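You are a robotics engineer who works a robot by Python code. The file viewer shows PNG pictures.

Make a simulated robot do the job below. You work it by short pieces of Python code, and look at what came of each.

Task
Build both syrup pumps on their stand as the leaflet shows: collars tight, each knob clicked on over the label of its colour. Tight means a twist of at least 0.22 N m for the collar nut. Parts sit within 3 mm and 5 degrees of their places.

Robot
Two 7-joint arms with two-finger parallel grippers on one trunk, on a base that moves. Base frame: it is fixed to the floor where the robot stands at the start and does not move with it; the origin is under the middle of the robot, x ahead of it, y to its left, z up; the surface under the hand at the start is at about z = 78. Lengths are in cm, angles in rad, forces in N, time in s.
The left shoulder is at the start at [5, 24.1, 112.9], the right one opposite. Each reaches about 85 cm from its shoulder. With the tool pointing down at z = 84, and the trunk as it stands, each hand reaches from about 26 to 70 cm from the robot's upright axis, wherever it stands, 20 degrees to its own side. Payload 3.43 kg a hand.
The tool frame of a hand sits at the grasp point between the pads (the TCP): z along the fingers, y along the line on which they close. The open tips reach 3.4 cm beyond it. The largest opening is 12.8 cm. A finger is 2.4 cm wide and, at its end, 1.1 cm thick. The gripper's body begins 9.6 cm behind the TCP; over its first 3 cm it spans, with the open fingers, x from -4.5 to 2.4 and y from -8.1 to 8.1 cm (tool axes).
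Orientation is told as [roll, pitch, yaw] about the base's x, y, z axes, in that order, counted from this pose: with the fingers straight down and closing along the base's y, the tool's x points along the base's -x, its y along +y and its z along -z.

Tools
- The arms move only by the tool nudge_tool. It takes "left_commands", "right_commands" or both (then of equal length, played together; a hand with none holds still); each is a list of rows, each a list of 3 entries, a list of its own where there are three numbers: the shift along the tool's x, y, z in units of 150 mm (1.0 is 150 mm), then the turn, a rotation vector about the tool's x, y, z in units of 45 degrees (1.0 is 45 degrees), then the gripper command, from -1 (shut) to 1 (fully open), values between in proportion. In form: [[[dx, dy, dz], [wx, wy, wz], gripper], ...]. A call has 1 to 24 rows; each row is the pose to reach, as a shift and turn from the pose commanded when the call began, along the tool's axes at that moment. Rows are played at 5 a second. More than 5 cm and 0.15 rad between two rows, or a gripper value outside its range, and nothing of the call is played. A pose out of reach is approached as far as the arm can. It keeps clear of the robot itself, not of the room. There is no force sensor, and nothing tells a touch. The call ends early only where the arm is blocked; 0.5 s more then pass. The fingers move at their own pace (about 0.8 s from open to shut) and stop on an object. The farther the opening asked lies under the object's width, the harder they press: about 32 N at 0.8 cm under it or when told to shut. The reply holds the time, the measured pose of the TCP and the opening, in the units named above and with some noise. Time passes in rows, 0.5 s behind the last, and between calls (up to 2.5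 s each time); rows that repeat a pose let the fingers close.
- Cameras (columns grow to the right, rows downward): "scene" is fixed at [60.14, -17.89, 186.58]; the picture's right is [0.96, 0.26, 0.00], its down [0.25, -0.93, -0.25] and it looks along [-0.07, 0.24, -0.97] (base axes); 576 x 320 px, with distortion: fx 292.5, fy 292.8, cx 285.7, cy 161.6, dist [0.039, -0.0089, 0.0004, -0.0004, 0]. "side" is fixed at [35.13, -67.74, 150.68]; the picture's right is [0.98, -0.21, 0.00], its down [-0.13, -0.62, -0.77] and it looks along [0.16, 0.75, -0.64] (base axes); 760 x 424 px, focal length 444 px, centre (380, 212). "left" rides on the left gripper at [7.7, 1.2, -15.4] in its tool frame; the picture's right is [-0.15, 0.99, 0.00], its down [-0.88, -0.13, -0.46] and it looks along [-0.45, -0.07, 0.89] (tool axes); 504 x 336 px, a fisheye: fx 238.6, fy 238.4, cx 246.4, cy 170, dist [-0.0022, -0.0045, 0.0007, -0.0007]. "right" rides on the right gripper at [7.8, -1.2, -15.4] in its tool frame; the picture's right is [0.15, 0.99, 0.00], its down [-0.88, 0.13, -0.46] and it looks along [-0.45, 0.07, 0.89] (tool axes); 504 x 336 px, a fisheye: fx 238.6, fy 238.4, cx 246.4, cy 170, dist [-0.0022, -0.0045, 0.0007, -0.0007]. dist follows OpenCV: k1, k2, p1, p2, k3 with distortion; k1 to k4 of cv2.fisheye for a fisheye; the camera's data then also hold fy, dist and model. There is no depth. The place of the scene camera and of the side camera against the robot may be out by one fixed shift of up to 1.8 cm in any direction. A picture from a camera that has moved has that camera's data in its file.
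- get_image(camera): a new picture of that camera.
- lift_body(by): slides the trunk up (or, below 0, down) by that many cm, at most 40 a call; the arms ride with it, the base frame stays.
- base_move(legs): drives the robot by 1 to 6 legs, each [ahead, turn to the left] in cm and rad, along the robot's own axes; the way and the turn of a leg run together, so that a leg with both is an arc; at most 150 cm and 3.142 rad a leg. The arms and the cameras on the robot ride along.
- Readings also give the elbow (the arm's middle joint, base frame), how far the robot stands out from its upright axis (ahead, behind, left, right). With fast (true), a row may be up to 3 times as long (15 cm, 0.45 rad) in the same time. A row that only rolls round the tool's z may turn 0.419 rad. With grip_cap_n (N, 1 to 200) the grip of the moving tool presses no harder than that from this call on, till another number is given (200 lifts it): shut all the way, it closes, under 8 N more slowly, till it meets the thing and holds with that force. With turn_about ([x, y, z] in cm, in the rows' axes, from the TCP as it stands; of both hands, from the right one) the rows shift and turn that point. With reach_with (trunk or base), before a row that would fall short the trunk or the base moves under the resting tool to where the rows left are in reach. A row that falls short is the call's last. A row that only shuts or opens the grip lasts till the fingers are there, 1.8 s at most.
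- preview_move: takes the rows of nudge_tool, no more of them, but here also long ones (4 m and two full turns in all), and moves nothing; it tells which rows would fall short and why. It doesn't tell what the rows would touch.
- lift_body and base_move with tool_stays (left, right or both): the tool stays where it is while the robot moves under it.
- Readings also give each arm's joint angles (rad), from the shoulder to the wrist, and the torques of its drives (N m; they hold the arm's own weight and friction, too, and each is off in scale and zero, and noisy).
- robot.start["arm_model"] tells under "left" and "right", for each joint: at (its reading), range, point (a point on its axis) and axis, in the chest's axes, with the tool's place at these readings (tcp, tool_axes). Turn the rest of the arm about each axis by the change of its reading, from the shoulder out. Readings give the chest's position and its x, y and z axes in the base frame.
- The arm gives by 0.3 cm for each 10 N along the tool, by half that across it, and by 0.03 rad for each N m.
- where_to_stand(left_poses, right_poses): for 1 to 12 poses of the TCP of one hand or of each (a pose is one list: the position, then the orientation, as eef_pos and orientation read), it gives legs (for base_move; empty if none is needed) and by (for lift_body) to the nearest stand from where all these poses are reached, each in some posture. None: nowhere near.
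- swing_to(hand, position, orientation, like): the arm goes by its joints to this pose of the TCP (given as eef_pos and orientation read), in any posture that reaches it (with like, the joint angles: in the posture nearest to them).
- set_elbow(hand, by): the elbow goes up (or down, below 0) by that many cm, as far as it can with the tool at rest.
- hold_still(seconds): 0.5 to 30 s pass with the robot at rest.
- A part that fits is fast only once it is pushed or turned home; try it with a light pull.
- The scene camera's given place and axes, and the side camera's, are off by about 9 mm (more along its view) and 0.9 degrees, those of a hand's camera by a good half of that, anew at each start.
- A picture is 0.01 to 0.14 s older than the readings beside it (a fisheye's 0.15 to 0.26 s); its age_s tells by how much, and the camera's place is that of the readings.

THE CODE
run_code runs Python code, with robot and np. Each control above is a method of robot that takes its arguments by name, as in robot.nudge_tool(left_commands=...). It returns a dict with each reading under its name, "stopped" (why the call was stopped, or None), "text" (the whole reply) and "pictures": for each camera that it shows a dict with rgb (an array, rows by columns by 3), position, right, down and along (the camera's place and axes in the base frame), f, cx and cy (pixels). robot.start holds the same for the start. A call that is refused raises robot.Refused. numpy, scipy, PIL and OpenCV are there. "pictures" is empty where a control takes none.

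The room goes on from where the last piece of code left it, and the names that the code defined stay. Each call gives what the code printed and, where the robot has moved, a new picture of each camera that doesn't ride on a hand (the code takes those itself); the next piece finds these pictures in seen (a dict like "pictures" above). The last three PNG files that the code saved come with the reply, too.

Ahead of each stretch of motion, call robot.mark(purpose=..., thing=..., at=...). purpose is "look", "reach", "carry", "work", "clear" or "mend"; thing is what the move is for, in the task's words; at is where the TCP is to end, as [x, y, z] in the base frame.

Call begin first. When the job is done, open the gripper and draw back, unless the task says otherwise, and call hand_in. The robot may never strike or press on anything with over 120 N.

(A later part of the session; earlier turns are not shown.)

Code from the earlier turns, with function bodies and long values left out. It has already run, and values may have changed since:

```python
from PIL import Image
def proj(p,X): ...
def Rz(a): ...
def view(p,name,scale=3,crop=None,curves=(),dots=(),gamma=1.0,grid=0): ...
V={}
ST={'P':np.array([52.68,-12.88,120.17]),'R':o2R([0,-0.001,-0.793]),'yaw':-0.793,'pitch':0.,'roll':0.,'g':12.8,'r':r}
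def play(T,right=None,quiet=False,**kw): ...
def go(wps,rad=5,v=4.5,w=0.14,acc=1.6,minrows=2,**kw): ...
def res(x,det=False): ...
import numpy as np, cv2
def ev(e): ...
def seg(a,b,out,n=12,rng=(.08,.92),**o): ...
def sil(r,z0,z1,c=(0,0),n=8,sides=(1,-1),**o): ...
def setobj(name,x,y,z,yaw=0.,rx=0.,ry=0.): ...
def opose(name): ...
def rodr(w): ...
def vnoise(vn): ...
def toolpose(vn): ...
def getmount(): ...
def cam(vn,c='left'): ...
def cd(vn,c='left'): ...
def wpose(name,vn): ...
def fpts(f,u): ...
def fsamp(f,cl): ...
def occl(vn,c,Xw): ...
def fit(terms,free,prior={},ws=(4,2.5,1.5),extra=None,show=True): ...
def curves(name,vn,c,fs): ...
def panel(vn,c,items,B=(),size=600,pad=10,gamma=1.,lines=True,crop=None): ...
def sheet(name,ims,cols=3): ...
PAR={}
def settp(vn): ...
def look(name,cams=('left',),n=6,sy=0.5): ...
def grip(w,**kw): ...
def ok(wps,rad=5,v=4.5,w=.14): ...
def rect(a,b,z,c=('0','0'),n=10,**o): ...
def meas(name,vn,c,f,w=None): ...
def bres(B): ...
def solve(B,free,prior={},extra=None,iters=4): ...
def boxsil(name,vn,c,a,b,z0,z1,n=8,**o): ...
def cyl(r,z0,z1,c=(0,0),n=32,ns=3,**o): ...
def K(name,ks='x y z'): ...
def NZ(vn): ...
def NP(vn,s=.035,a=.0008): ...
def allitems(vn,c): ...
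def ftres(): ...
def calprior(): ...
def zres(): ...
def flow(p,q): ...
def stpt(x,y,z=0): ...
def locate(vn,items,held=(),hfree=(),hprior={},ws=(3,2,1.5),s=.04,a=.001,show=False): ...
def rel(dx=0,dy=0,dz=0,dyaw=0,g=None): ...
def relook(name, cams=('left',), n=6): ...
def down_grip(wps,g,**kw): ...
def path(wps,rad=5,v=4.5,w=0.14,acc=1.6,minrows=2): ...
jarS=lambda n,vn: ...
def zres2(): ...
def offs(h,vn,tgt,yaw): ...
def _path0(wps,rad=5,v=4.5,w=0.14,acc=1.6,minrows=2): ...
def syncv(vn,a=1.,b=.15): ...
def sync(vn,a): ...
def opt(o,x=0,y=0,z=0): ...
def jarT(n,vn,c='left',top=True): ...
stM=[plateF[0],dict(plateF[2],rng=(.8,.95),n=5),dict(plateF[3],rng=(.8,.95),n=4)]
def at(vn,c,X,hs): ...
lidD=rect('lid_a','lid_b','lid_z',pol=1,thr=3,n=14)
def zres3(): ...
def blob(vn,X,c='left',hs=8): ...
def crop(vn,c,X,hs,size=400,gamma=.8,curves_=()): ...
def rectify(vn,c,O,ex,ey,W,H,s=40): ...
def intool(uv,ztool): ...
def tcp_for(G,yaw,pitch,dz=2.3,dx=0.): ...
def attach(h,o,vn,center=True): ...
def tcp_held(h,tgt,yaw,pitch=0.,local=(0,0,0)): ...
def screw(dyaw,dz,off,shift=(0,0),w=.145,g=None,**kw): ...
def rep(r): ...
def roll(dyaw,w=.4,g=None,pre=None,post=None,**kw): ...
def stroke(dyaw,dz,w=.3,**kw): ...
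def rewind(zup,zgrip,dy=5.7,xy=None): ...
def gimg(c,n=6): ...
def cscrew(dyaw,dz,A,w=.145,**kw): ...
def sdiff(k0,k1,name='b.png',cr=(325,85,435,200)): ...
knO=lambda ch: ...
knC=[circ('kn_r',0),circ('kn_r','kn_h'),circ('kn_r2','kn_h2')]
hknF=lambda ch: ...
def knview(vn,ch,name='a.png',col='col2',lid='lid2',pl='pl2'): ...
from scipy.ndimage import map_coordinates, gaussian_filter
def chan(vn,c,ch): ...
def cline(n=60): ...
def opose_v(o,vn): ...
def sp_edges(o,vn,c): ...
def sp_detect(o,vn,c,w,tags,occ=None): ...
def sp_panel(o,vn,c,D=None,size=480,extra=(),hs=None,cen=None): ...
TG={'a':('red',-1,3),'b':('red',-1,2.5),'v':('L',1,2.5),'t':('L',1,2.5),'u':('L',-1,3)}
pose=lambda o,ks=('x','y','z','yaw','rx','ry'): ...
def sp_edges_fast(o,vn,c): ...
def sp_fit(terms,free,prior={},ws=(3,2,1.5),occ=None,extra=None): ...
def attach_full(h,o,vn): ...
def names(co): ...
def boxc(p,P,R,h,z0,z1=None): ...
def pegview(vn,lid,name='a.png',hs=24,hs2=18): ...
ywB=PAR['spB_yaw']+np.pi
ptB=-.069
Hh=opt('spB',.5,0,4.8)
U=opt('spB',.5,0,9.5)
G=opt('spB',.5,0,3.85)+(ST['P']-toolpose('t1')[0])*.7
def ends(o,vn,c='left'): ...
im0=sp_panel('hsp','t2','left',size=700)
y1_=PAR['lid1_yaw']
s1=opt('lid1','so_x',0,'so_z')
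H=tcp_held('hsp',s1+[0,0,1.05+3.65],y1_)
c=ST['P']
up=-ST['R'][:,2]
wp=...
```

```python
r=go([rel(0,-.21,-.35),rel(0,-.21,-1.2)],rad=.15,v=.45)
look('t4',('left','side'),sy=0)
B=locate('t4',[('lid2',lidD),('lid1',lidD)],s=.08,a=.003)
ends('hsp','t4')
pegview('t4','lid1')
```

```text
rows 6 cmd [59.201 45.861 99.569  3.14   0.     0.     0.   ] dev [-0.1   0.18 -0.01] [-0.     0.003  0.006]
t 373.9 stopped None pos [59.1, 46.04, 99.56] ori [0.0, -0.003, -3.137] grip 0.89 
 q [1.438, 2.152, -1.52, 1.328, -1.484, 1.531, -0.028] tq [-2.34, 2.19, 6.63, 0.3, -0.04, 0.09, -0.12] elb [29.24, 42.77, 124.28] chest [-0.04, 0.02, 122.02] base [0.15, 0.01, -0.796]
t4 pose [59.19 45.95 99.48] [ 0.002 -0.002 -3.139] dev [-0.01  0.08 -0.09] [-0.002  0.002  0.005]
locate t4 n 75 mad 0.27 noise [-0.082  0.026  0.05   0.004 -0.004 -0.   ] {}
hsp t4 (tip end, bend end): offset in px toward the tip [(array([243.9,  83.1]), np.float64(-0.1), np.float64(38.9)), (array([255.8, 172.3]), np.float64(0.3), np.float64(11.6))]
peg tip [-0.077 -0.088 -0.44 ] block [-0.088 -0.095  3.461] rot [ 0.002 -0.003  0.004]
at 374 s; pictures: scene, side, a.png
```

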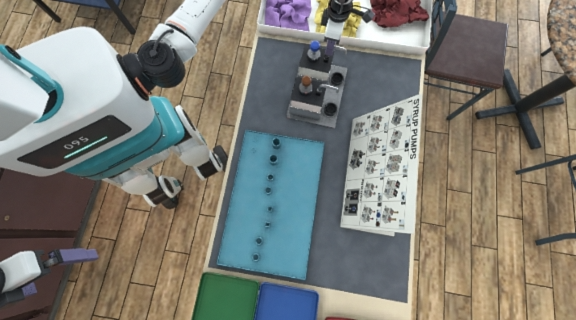

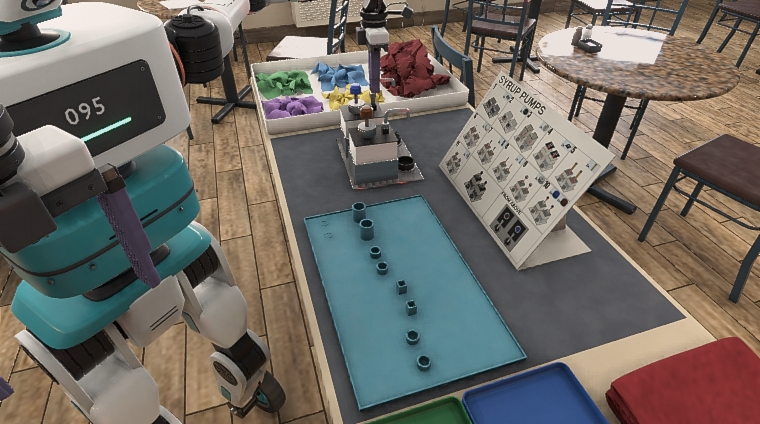

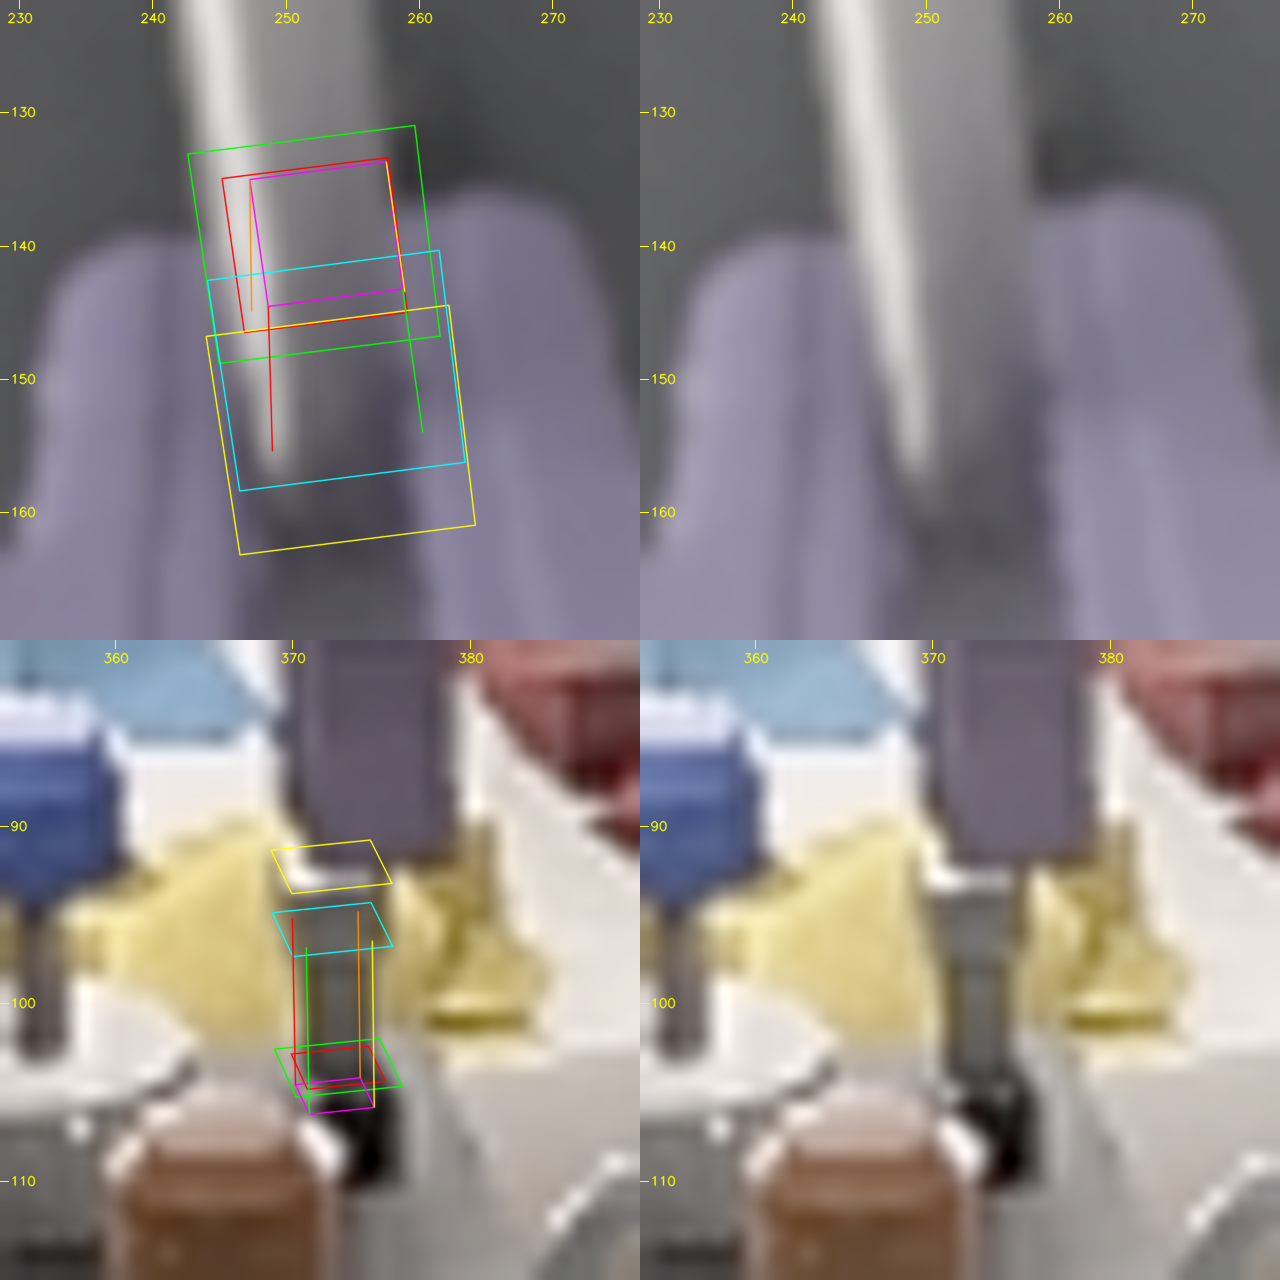

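```python
r=go([rel(.06,.07,-.8),rel(.06,.07,-2.1),rel(.06,.07,-2.95)],rad=.1,v=.8)
look('t5',('left','side'),sy=0)
B=locate('t5',[('lid2',lidD),('lid1',lidD)],s=.08,a=.003)
ends('hsp','t5')
pegview('t5','lid1')
```

```text
rows 7 cmd [59.261 45.931 96.619  3.14   0.     0.     0.   ] dev [0.03 0.1  0.64] [0.002 0.001 0.006]
t 375.5 stopped None pos [59.29, 46.03, 97.26] ori [-0.002, -0.001, -3.137] grip 0.89 
 q [1.48, 2.14, -1.607, 1.314, -1.494, 1.477, -0.031] tq [-2.93, 0.79, 2.19, 0.89, 0.08, -0.13, -0.16] elb [29.86, 42.81, 123.45] chest [-0.09, -0.02, 122.1] base [0.15, 0.01, -0.796]
t5 pose [59.3  45.98 97.21] [-0.    -0.001 -3.137] dev [0.04 0.05 0.59] [0.    0.001 0.006]
locate t5 n 74 mad 0.30 noise [-0.059  0.045 -0.001  0.005 -0.008 -0.003] {}
hsp t5 (tip end, bend end): offset in px toward the tip [(array([243.9,  83.1]), np.float64(0.0), np.float64(36.0)), (array([255.8, 172.3]), np.float64(-1.0), np.float64(20.1))]
peg tip [ 0.101 -0.005 -2.765] block [ 0.07  -0.024  1.137] rot [ 0.005 -0.008  0.003]
at 376 s; pictures: scene, side, a.png
```

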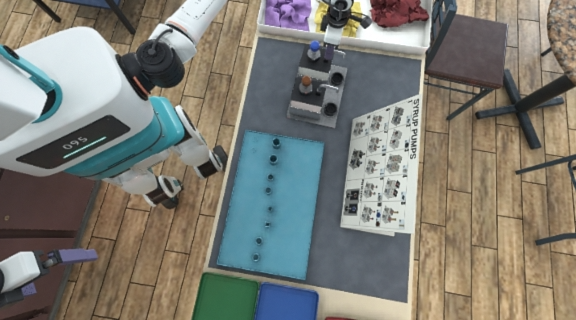

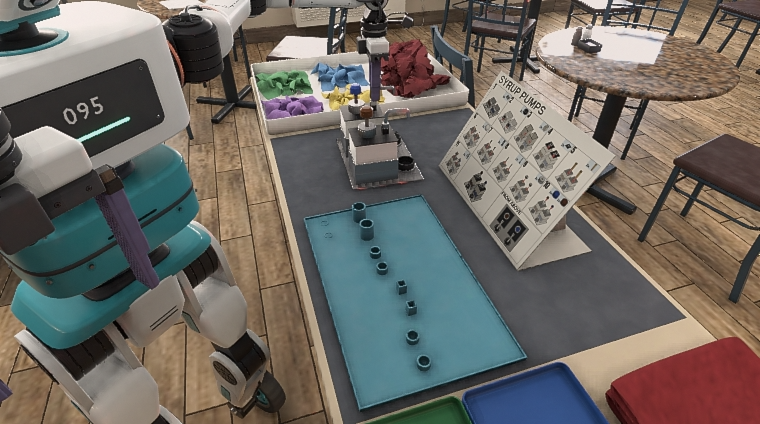

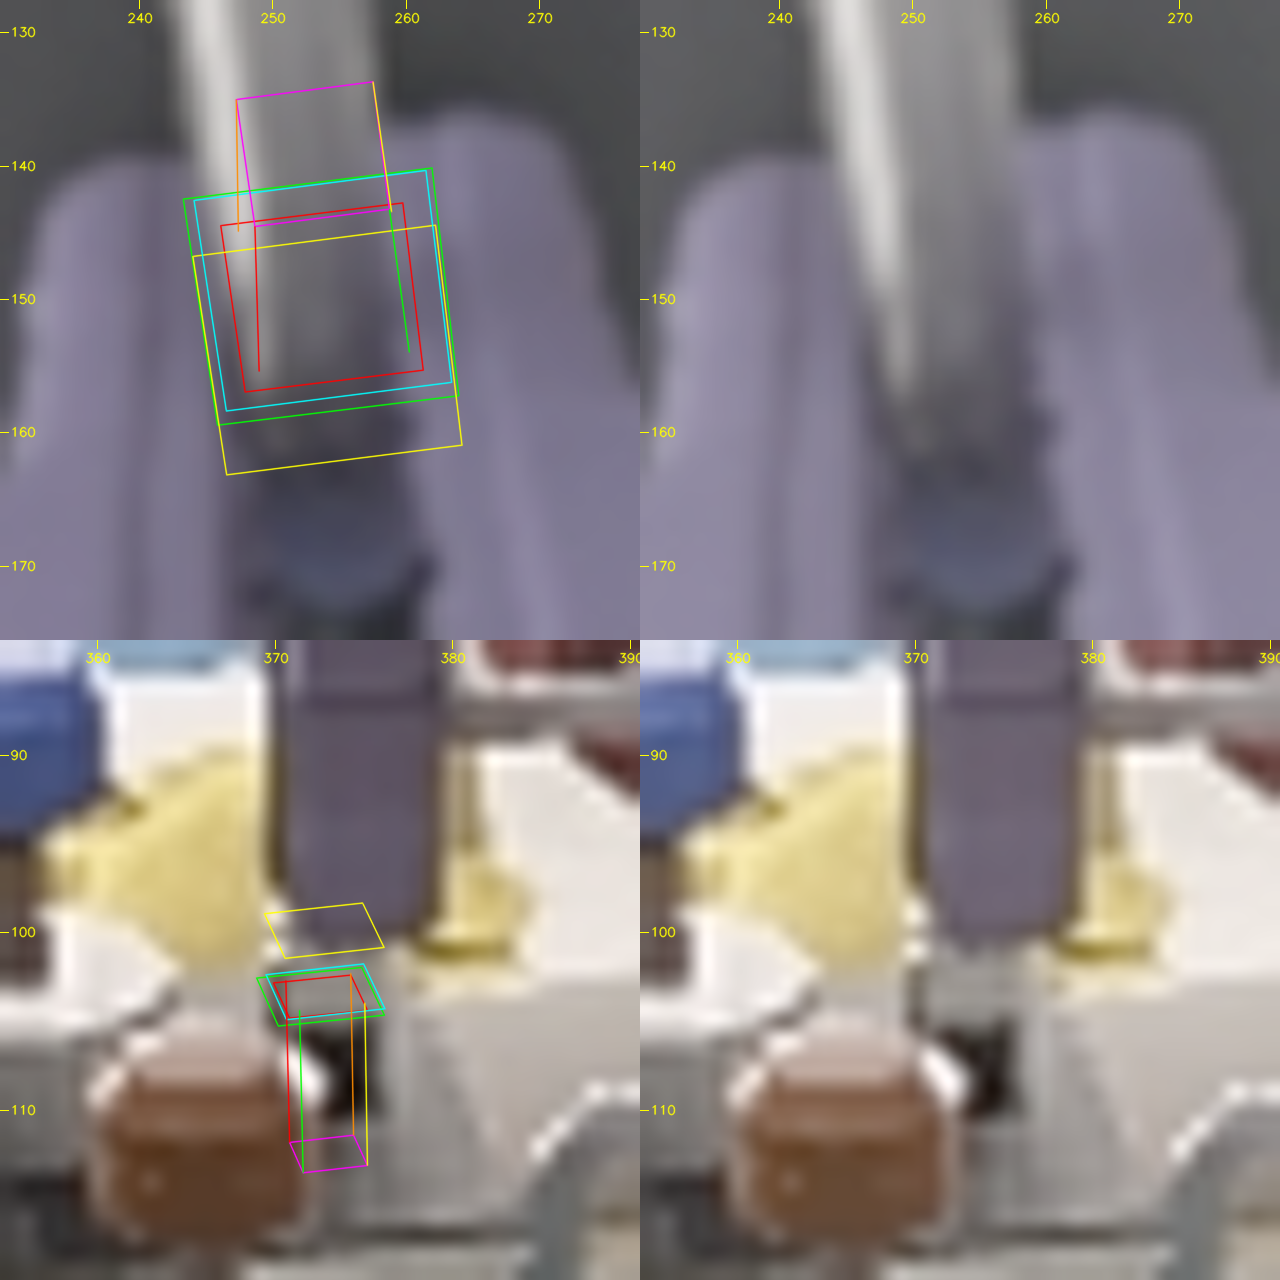

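```python
c=ST['P']; y=ST['yaw']
robot.mark(purpose='clear',thing='spout of the far pump',at=[52,40,113])
r=play([[c[0],c[1]+.03,97.2,y,0,0,0],[c[0],c[1]+.03,97.2,y,0,3.2,0]])
wp=[[c[0],c[1],103.5,y,0,3.2],[52,40,113,y,0,12.8]]
if ok(wp,3):
    r=go(wp,3)
    look('fin',('left','side','scene'),n=10,sy=0)
    view(V['fin']['left'],'a.png',scale=2.8,gamma=.8)
    view(V['fin']['side'],'b.png',9,(325,70,440,195))
    view(V['fin']['scene'],'c.png',9,(275,30,365,135))
```

```text
rows 2 cmd [59.261 45.961 97.2    3.14   0.     3.2    0.   ] dev [-0.05  0.08  0.01] [-0.     0.001  0.006]
t 376.6 stopped None pos [59.21, 46.04, 97.21] ori [0.0, -0.001, -3.137] grip 3.18 
 q [1.477, 2.143, -1.604, 1.321, -1.492, 1.475, -0.031] tq [-2.91, 1.86, 6.03, 0.88, -0.01, -0.11, -0.04] elb [29.38, 43.28, 123.2] chest [-0.05, -0.08, 122.23] base [0.15, 0.01, -0.796]
8 rows: every row is in reach
rows 8 cmd [ 52.    40.   113.     3.14   0.    12.8    0.  ] dev [0.28 0.07 0.05] [0.001 0.003 0.003]
t 378.5 stopped None pos [52.28, 40.07, 113.05] ori [-0.001, -0.003, -3.14] grip 12.78 
 q [1.279, 2.361, -1.089, 1.676, -1.333, 1.819, 0.188] tq [-3.67, 4.75, 6.64, 0.07, 0.06, 0.07, -0.05] elb [23.53, 43.39, 128.99] chest [0.04, 0.0, 121.94] base [0.15, 0.01, -0.796]
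fin pose [ 52.18  40.06 112.94] [-0.002 -0.003 -3.141] dev [ 0.18  0.06 -0.06] [0.002 0.003 0.003]
at 378 s; pictures: scene, side, a.png, b.png, c.png
```

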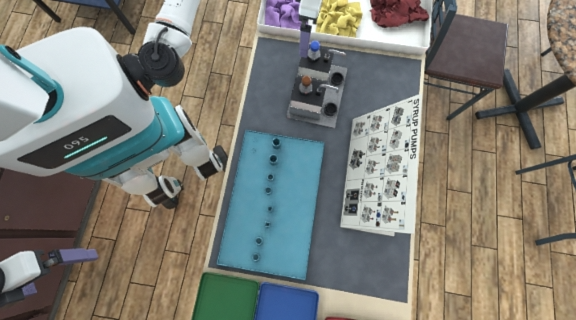

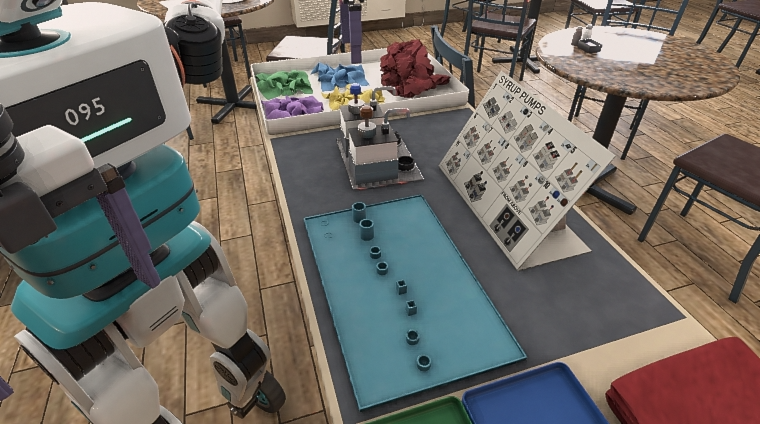

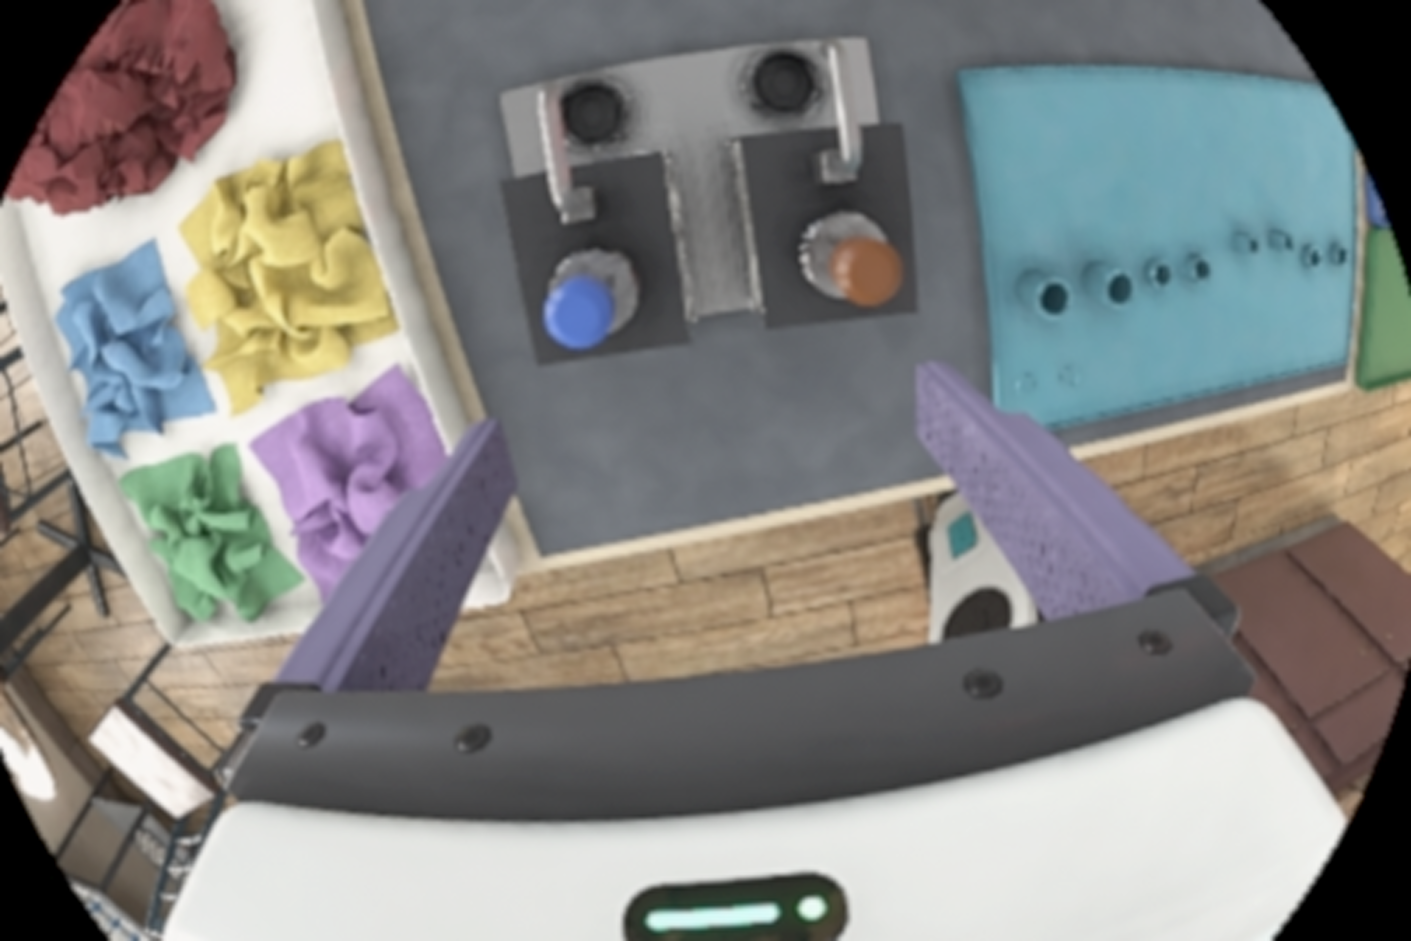

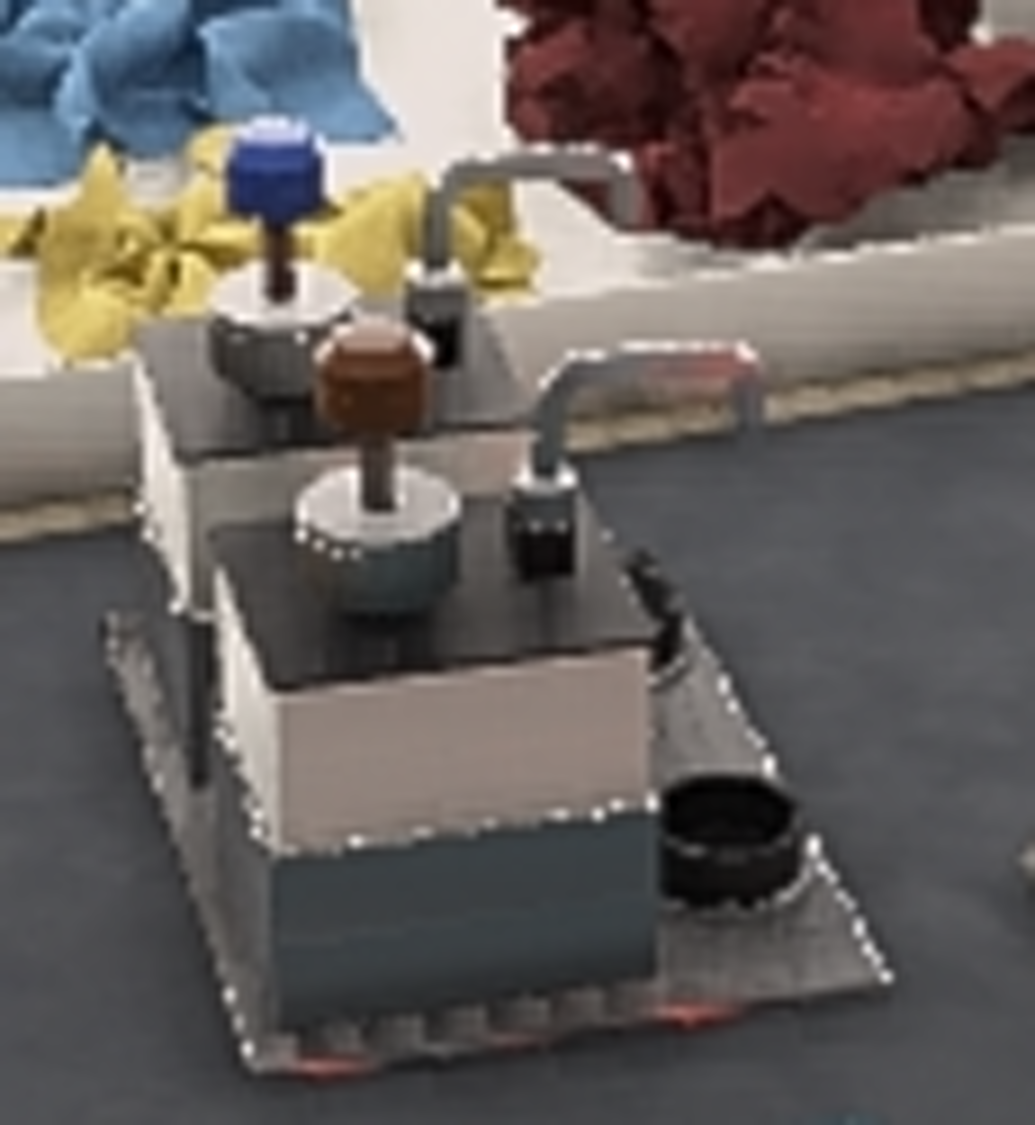

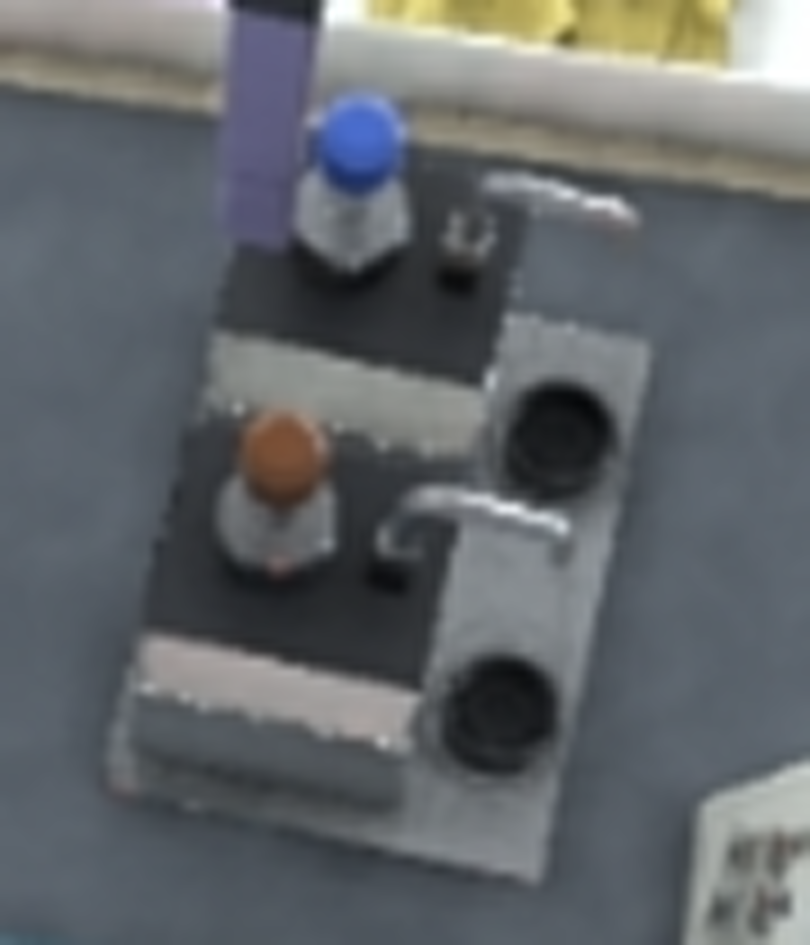

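```python
terms=[('lid1','fin','left',lidD),('lid2','fin','left',lidD),('stand','fin','left',stM)]
B=fit(terms,NZ('fin')+['lid1_x','lid1_y','lid1_yaw','lid2_x','lid2_y','lid2_yaw'],NP('fin',.08,.002),ws=(3,2,1.5))
Ps,Rs=opose('stand')
for l in('lid1','lid2'): print(l,'in the stand',(Rs.T@(opose(l)[0]-Ps)).round(2),'yaw deg',round(np.degrees(PAR[l+'_yaw']-np.pi-PAR['stand_yaw']),1))
for o,l,ch in(('kn1','lid1','b'),('kn2','lid2','r')):
    n=opt(l,'nk_x',0,0); setobj(o,n[0],n[1],96.28)
    fit([(o,'fin',c,knO(ch)[:3]) for c in('left','side','scene')]+[(o,'r3','left',knO(ch)[:3])],[o+'_x',o+'_y',o+'_z'],ws=(2,1.5)); print(o,'off the neck axis',(opose(o)[0]-n).round(2))
TG2={'a':('L',0,3),'v':('L',0,3),'t':('L',0,3)}
for o,l in(('sp1','lid1'),('sp2','lid2')):
    S=opt(l,'so_x',0,'so_z'); setobj(o,S[0]+.05,S[1],S[2]+1.2,PAR[l+'_yaw']-np.pi,0,.03)
    ts=[(o,'fin','left',TG2),(o,'fin','side',TG2)]+([(o,'t3','left',TG2)] if o=='sp2' else [])
    D=sp_fit(ts,pose(o),{o+'_x':(S[0]+.05,.15),o+'_y':(S[1],.15),o+'_rx':(0,.05)},ws=(1.5,1.2)); print(o,'block against socket',(opose(o)[0]-S).round(2))
sheet('a.png',[sp_panel(o,'fin',c,size=480) for o in('sp1','sp2') for c in('left','side')]+[panel('fin',c,[(o,knC)],(),size=480,pad=10) for o in('kn1','kn2') for c in('left','side')],4)
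a=V['s0']['scene']['rgb'].astype(np.uint8); b=V['fin']['scene']['rgb'].astype(np.uint8)
Image.fromarray(np.hstack([view(a,None,3,(170,0,450,320)),view(b,None,3,(170,0,450,320))])).save('b.png')
```

```text
n 135 mad 0.19 lid1_x=55.251(0.031) lid1_y=46.003(0.034) lid1_yaw=3.137(0.004) lid2_x=55.600(0.032) lid2_y=32.238(0.034) lid2_yaw=3.159(0.003)
lid1 in the stand [-0.09  6.81 11.64] yaw deg -1.5
lid2 in the stand [-0.04 -6.96 11.62] yaw deg -0.2
n 118 mad 0.40 kn1_x=53.854(0.007) kn1_y=46.015(0.015) kn1_z=96.389(0.025)
kn1 off the neck axis [0.01 0.01 6.64]
n 126 mad 0.47 kn2_x=54.182(0.007) kn2_y=32.320(0.007) kn2_z=96.298(0.021)
kn2 off the neck axis [-0.02  0.11  6.56]
n 124 mad 0.45 sp1_x=58.821(0.029) sp1_y=45.663(0.073) sp1_z=93.062(0.051) sp1_yaw=-0.034(0.006) sp1_rx=-0.120(0.020) sp1_ry=-0.016(0.015)
sp1 block against socket [ 0.17 -0.33  0.95]
n 195 mad 0.43 sp2_x=59.080(0.012) sp2_y=32.266(0.036) sp2_z=93.221(0.029) sp2_yaw=0.006(0.003) sp2_rx=0.009(0.011) sp2_ry=0.087(0.008)
sp2 block against socket [ 0.08 -0.03  1.13]
at 378 s; pictures: a.png, b.png
```

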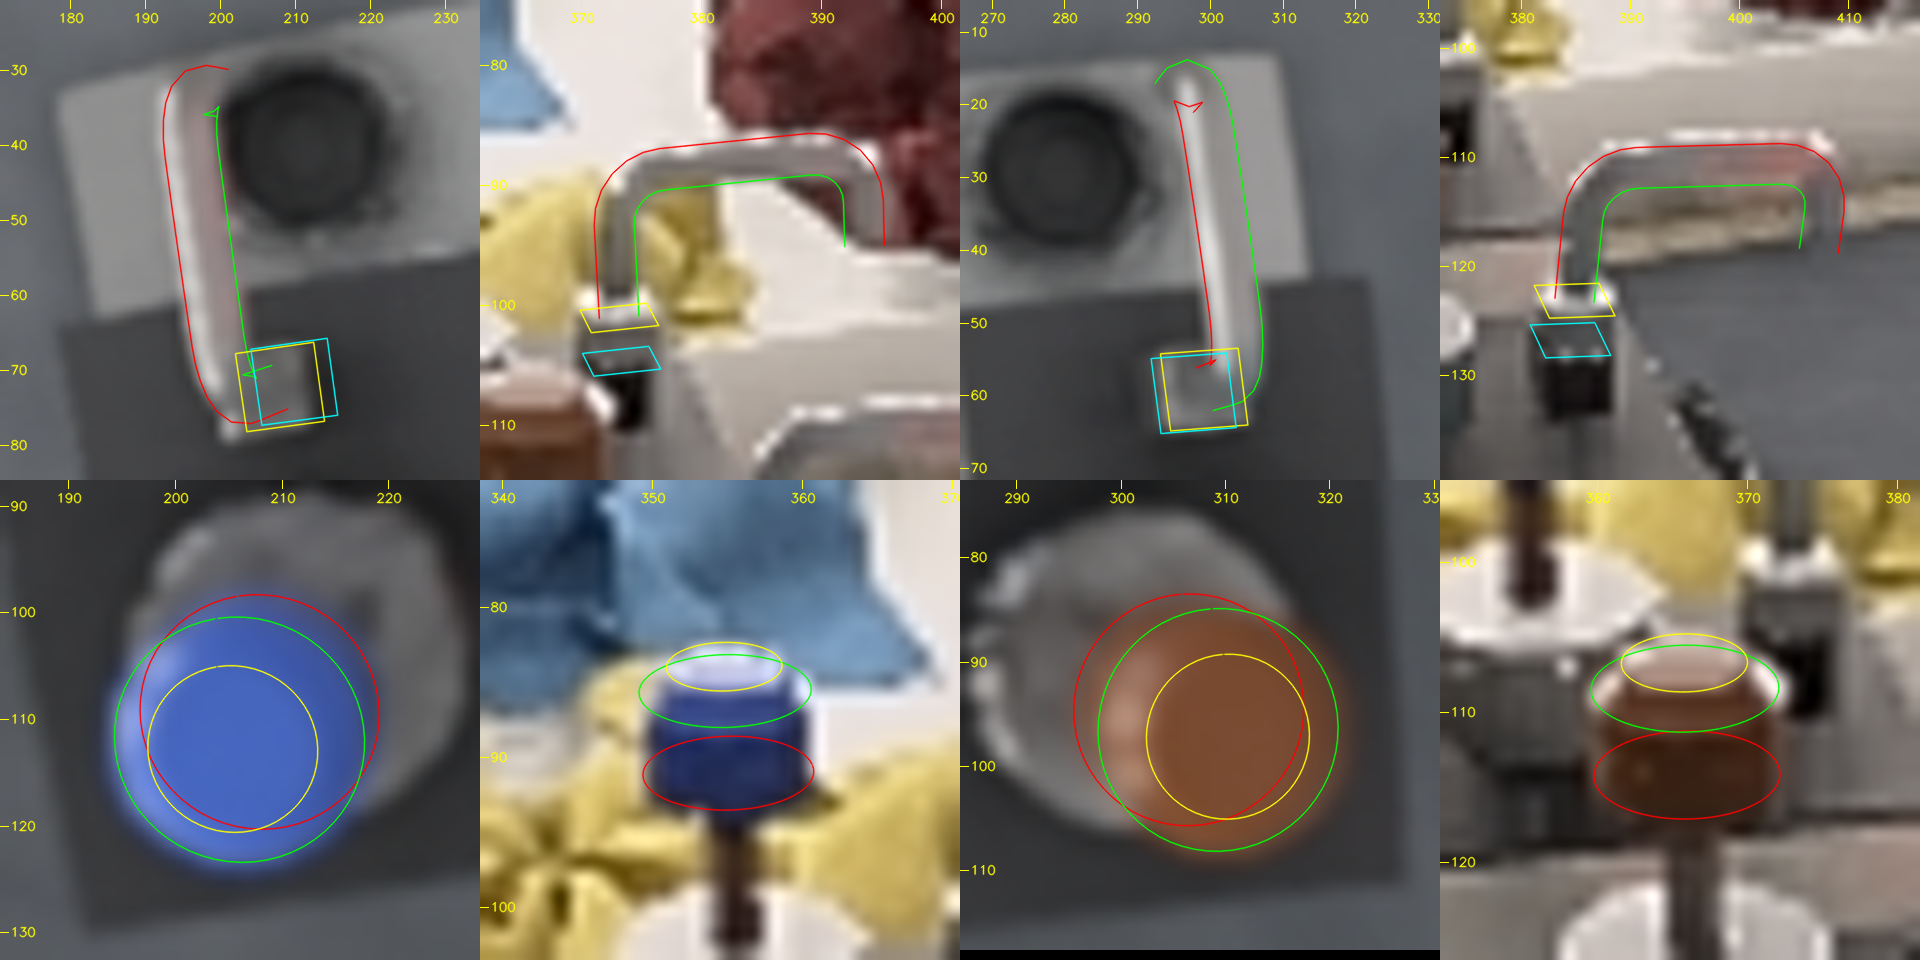

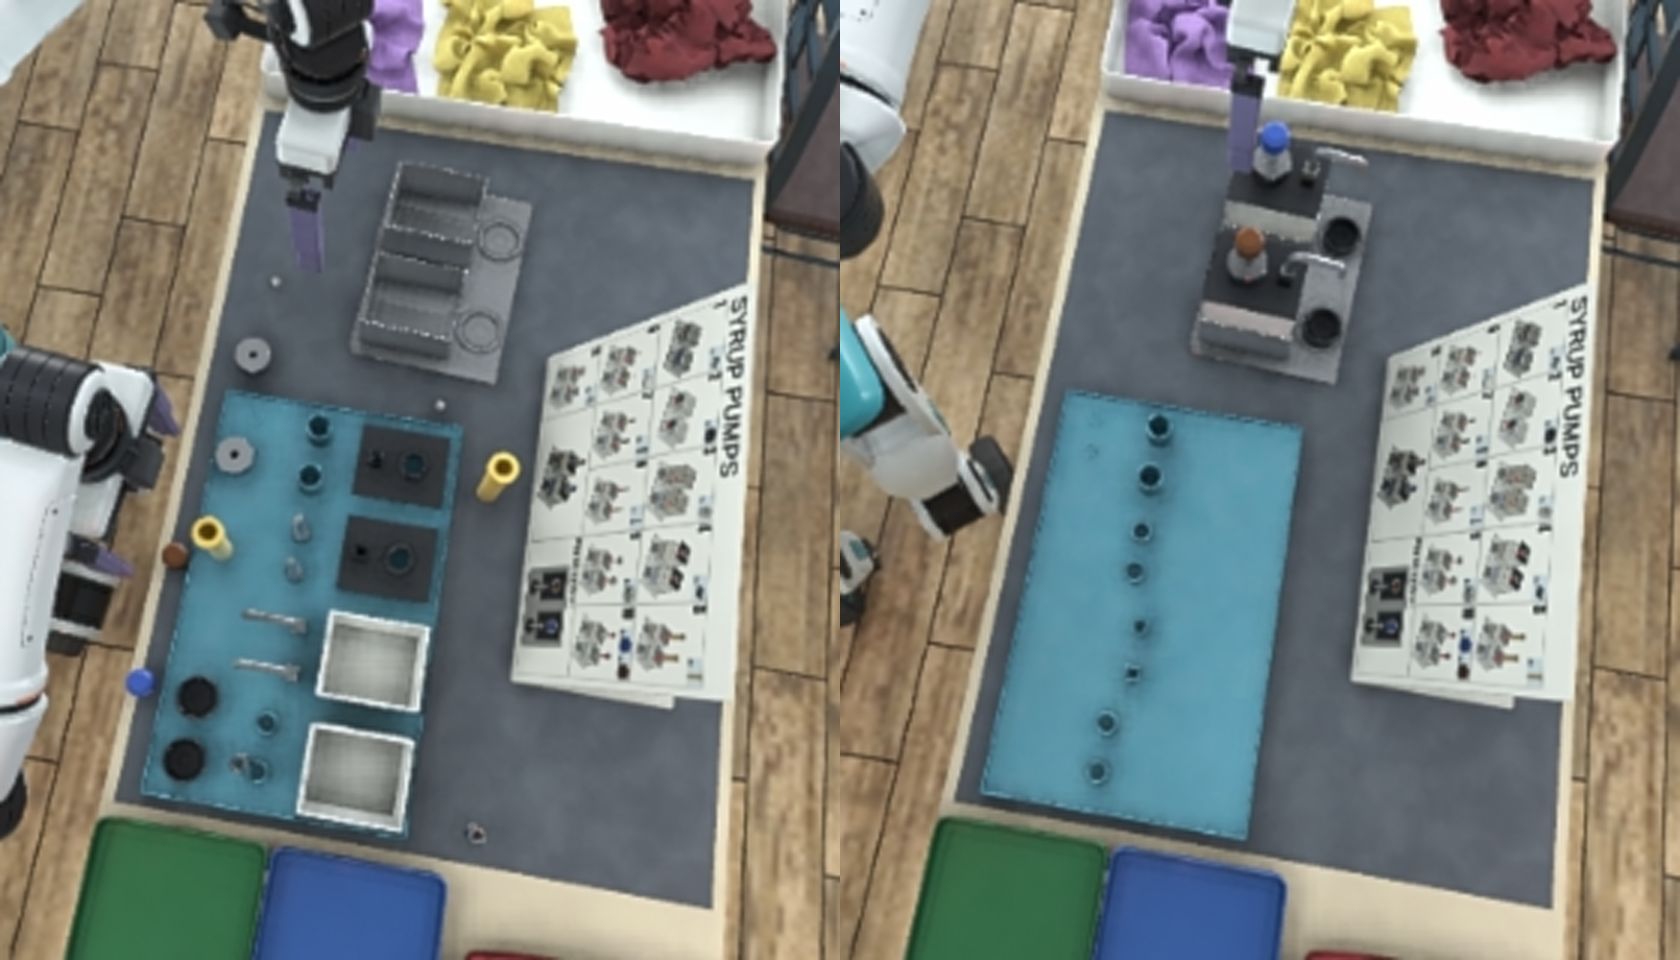

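```python
def armslope(vn,o,cols):
    im=V[vn]['side']['rgb'].astype(float).min(2); p=cd(vn,'side'); P,R=opose_v(o,vn)
    R0_=Rz(np.arctan2(R[1,0],R[0,0])); m=proj(p,P+np.array([[1.2,0,3.41],[4.7,0,3.41]])@R0_.T); ms=(m[1,1]-m[0,1])/(m[1,0]-m[0,0])
    Rt=rodr(np.array([0,.05,0]))@R0_; m2=proj(p,P+np.array([[1.2,0,3.41],[4.7,0,3.41]])@Rt.T); k=((m2[1,1]-m2[0,1])/(m2[1,0]-m2[0,0])-ms)/.05
    top=[];low=[]
    for x in cols:
        y0=m[0,1]+ms*(x-m[0,0]); ys=np.arange(int(y0)-5,int(y0)+6); f=im[ys,x]; g=np.diff(f); yy=ys[:-1]+.5
        w=np.clip(-g,0,None)*(yy<y0+1)*(yy>y0-3); w=w**2; top.append((w*yy).sum()/w.sum())
        w=np.clip(g,0,None)*(yy>y0+.5)*(yy<y0+4); w=w**2; low.append((w*yy).sum()/max(w.sum(),1e-6))
    for nm,e in(('under the highlight',top),('lower edge',low)):
        s=np.polyfit(cols,e,1)[0]; print(vn,o,nm,'lean %.1f deg'%np.degrees((s-ms)/k),np.round(e,1))
for o,l in(('sp1','lid1'),('sp2','lid2')):
    S=opt(l,'so_x',0,'so_z'); setobj(o,S[0]+.07,S[1],S[2]+1.2,PAR[l+'_yaw']-np.pi,0,.04)
armslope('fin','sp2',np.arange(390,404)); armslope('fin','sp1',np.arange(378,390))
TG3={'a':('L',-1,5),'b':('L',-1,4)}
for vn in('t3','t4'): locate(vn,[('lid2',lidD)],s=.1,a=.004)
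locate('fin',[('lid1',lidD),('lid2',lidD)],s=.1,a=.003)
S=opt('lid2','so_x',0,'so_z')
D=sp_fit([('sp2',vn,'left',TG3) for vn in('t3','t4','fin')],pose('sp2'),{'sp2_x':(S[0]+.07,.1),'sp2_y':(S[1],.1),'sp2_z':(S[2]+1.2,.08),'sp2_rx':(0,.03)},ws=(2,1.5))
ims=[sp_panel('sp2',vn,'left',D,size=480) for vn in('t3','t4','fin')]+[sp_panel('sp2','fin','side',size=480)]
ims+=[sp_panel('sp1','fin',c,size=480) for c in('left','side','scene')]+[sp_panel('sp2','fin','scene',size=480)]
sheet('a.png',ims,4)
```

```text
fin sp2 under the highlight lean 2.1 deg [109.5 109.5 109.5 108.9 108.5 108.5 108.5 108.5 108.5 108.5 108.5 108.5 108.5 108.5]
fin sp2 lower edge lean 376.5 deg [112.5 112.5   0.    0.    0.    0.    0.  111.5 111.5 111.5 111.5 111.5 111.5 111.5]
fin sp1 under the highlight lean -2.1 deg [87.5 87.5 87.  86.7 86.7 86.6 86.5 86.5 86.5 84.8 86.5 86.5]
fin sp1 lower edge lean -200.5 deg [90.5 90.5 90.5 89.5 89.5 89.5 89.5 89.5 89.6 90.5 90.5  0. ]
locate t3 n 48 mad 0.16 noise [-0.173 -0.042 -0.098 -0.003 -0.004 -0.003] {}
locate t4 n 51 mad 0.22 noise [-0.157 -0.081 -0.055 -0.     0.     0.003] {}
locate fin n 110 mad 0.20 noise [ 0.053  0.137  0.083  0.004 -0.003  0.001] {}
n 148 mad 0.52 sp2_x=59.110(0.011) sp2_y=32.375(0.017) sp2_z=93.219(0.026) sp2_yaw=0.007(0.004) sp2_rx=0.041(0.006) sp2_ry=0.052(0.007)
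at 378 s; pictures: a.png
```

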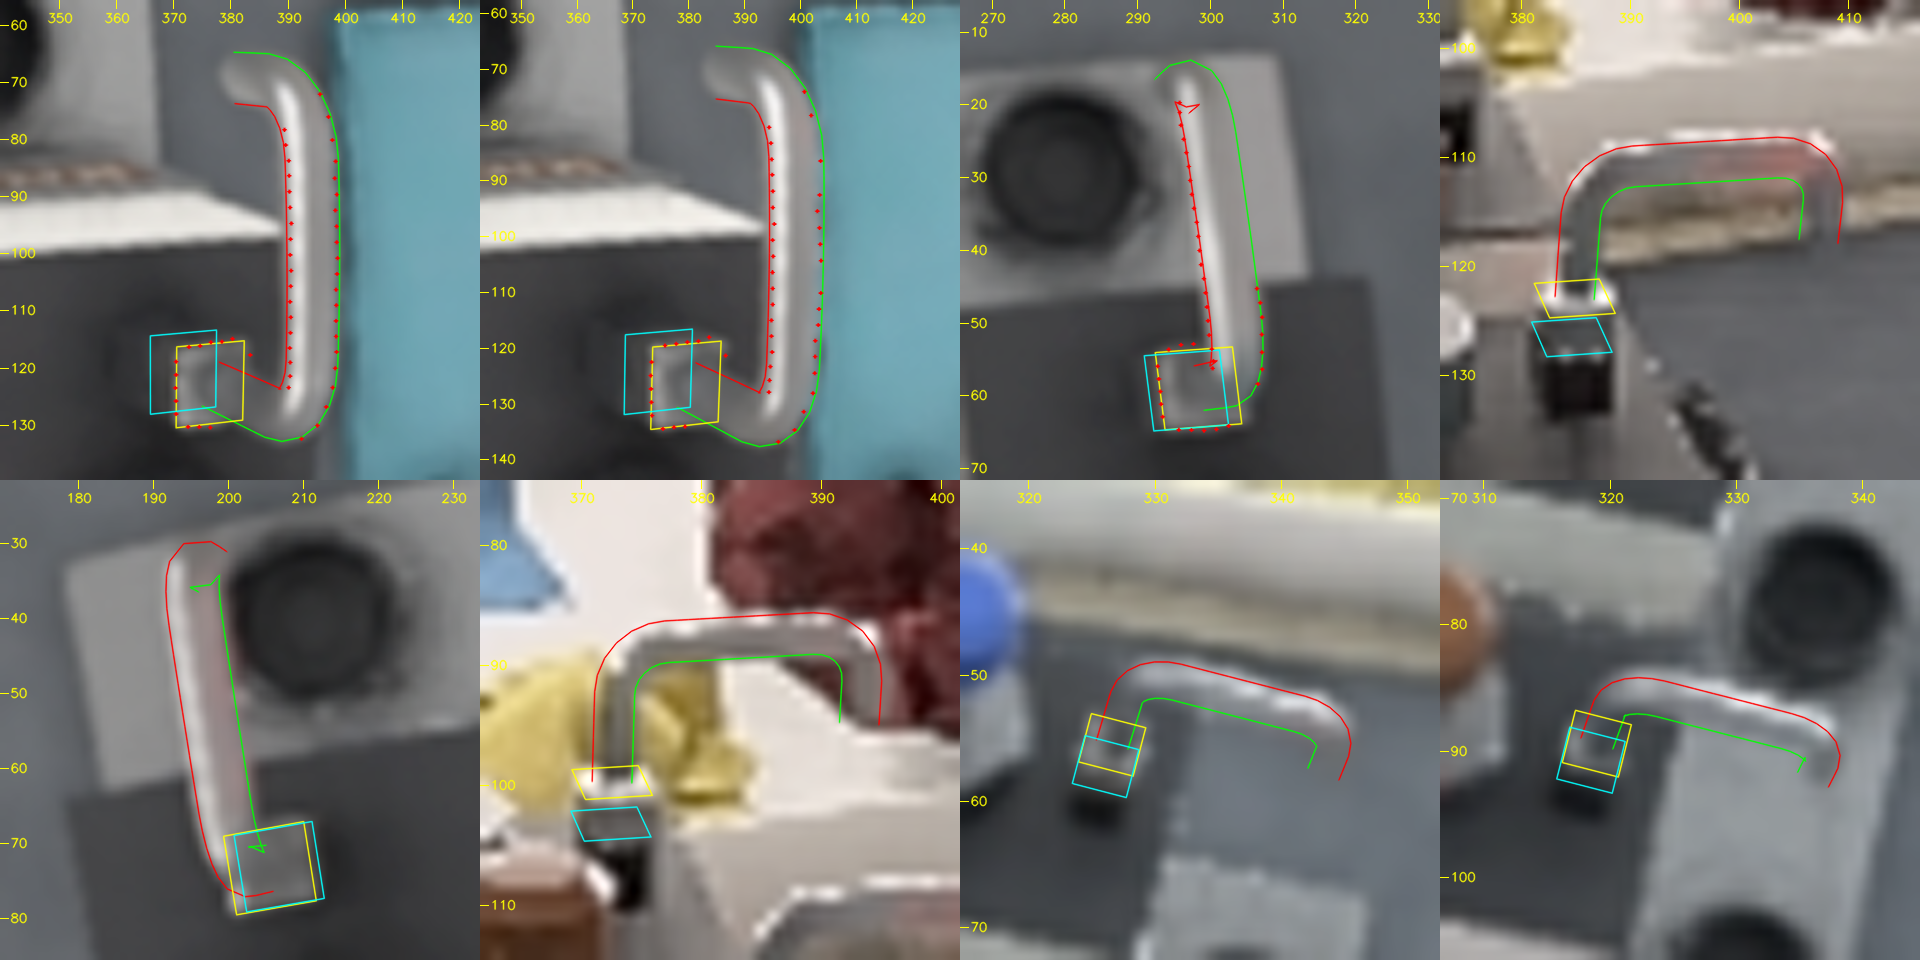

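Request:
hand_in()

```text
Handed in.
```

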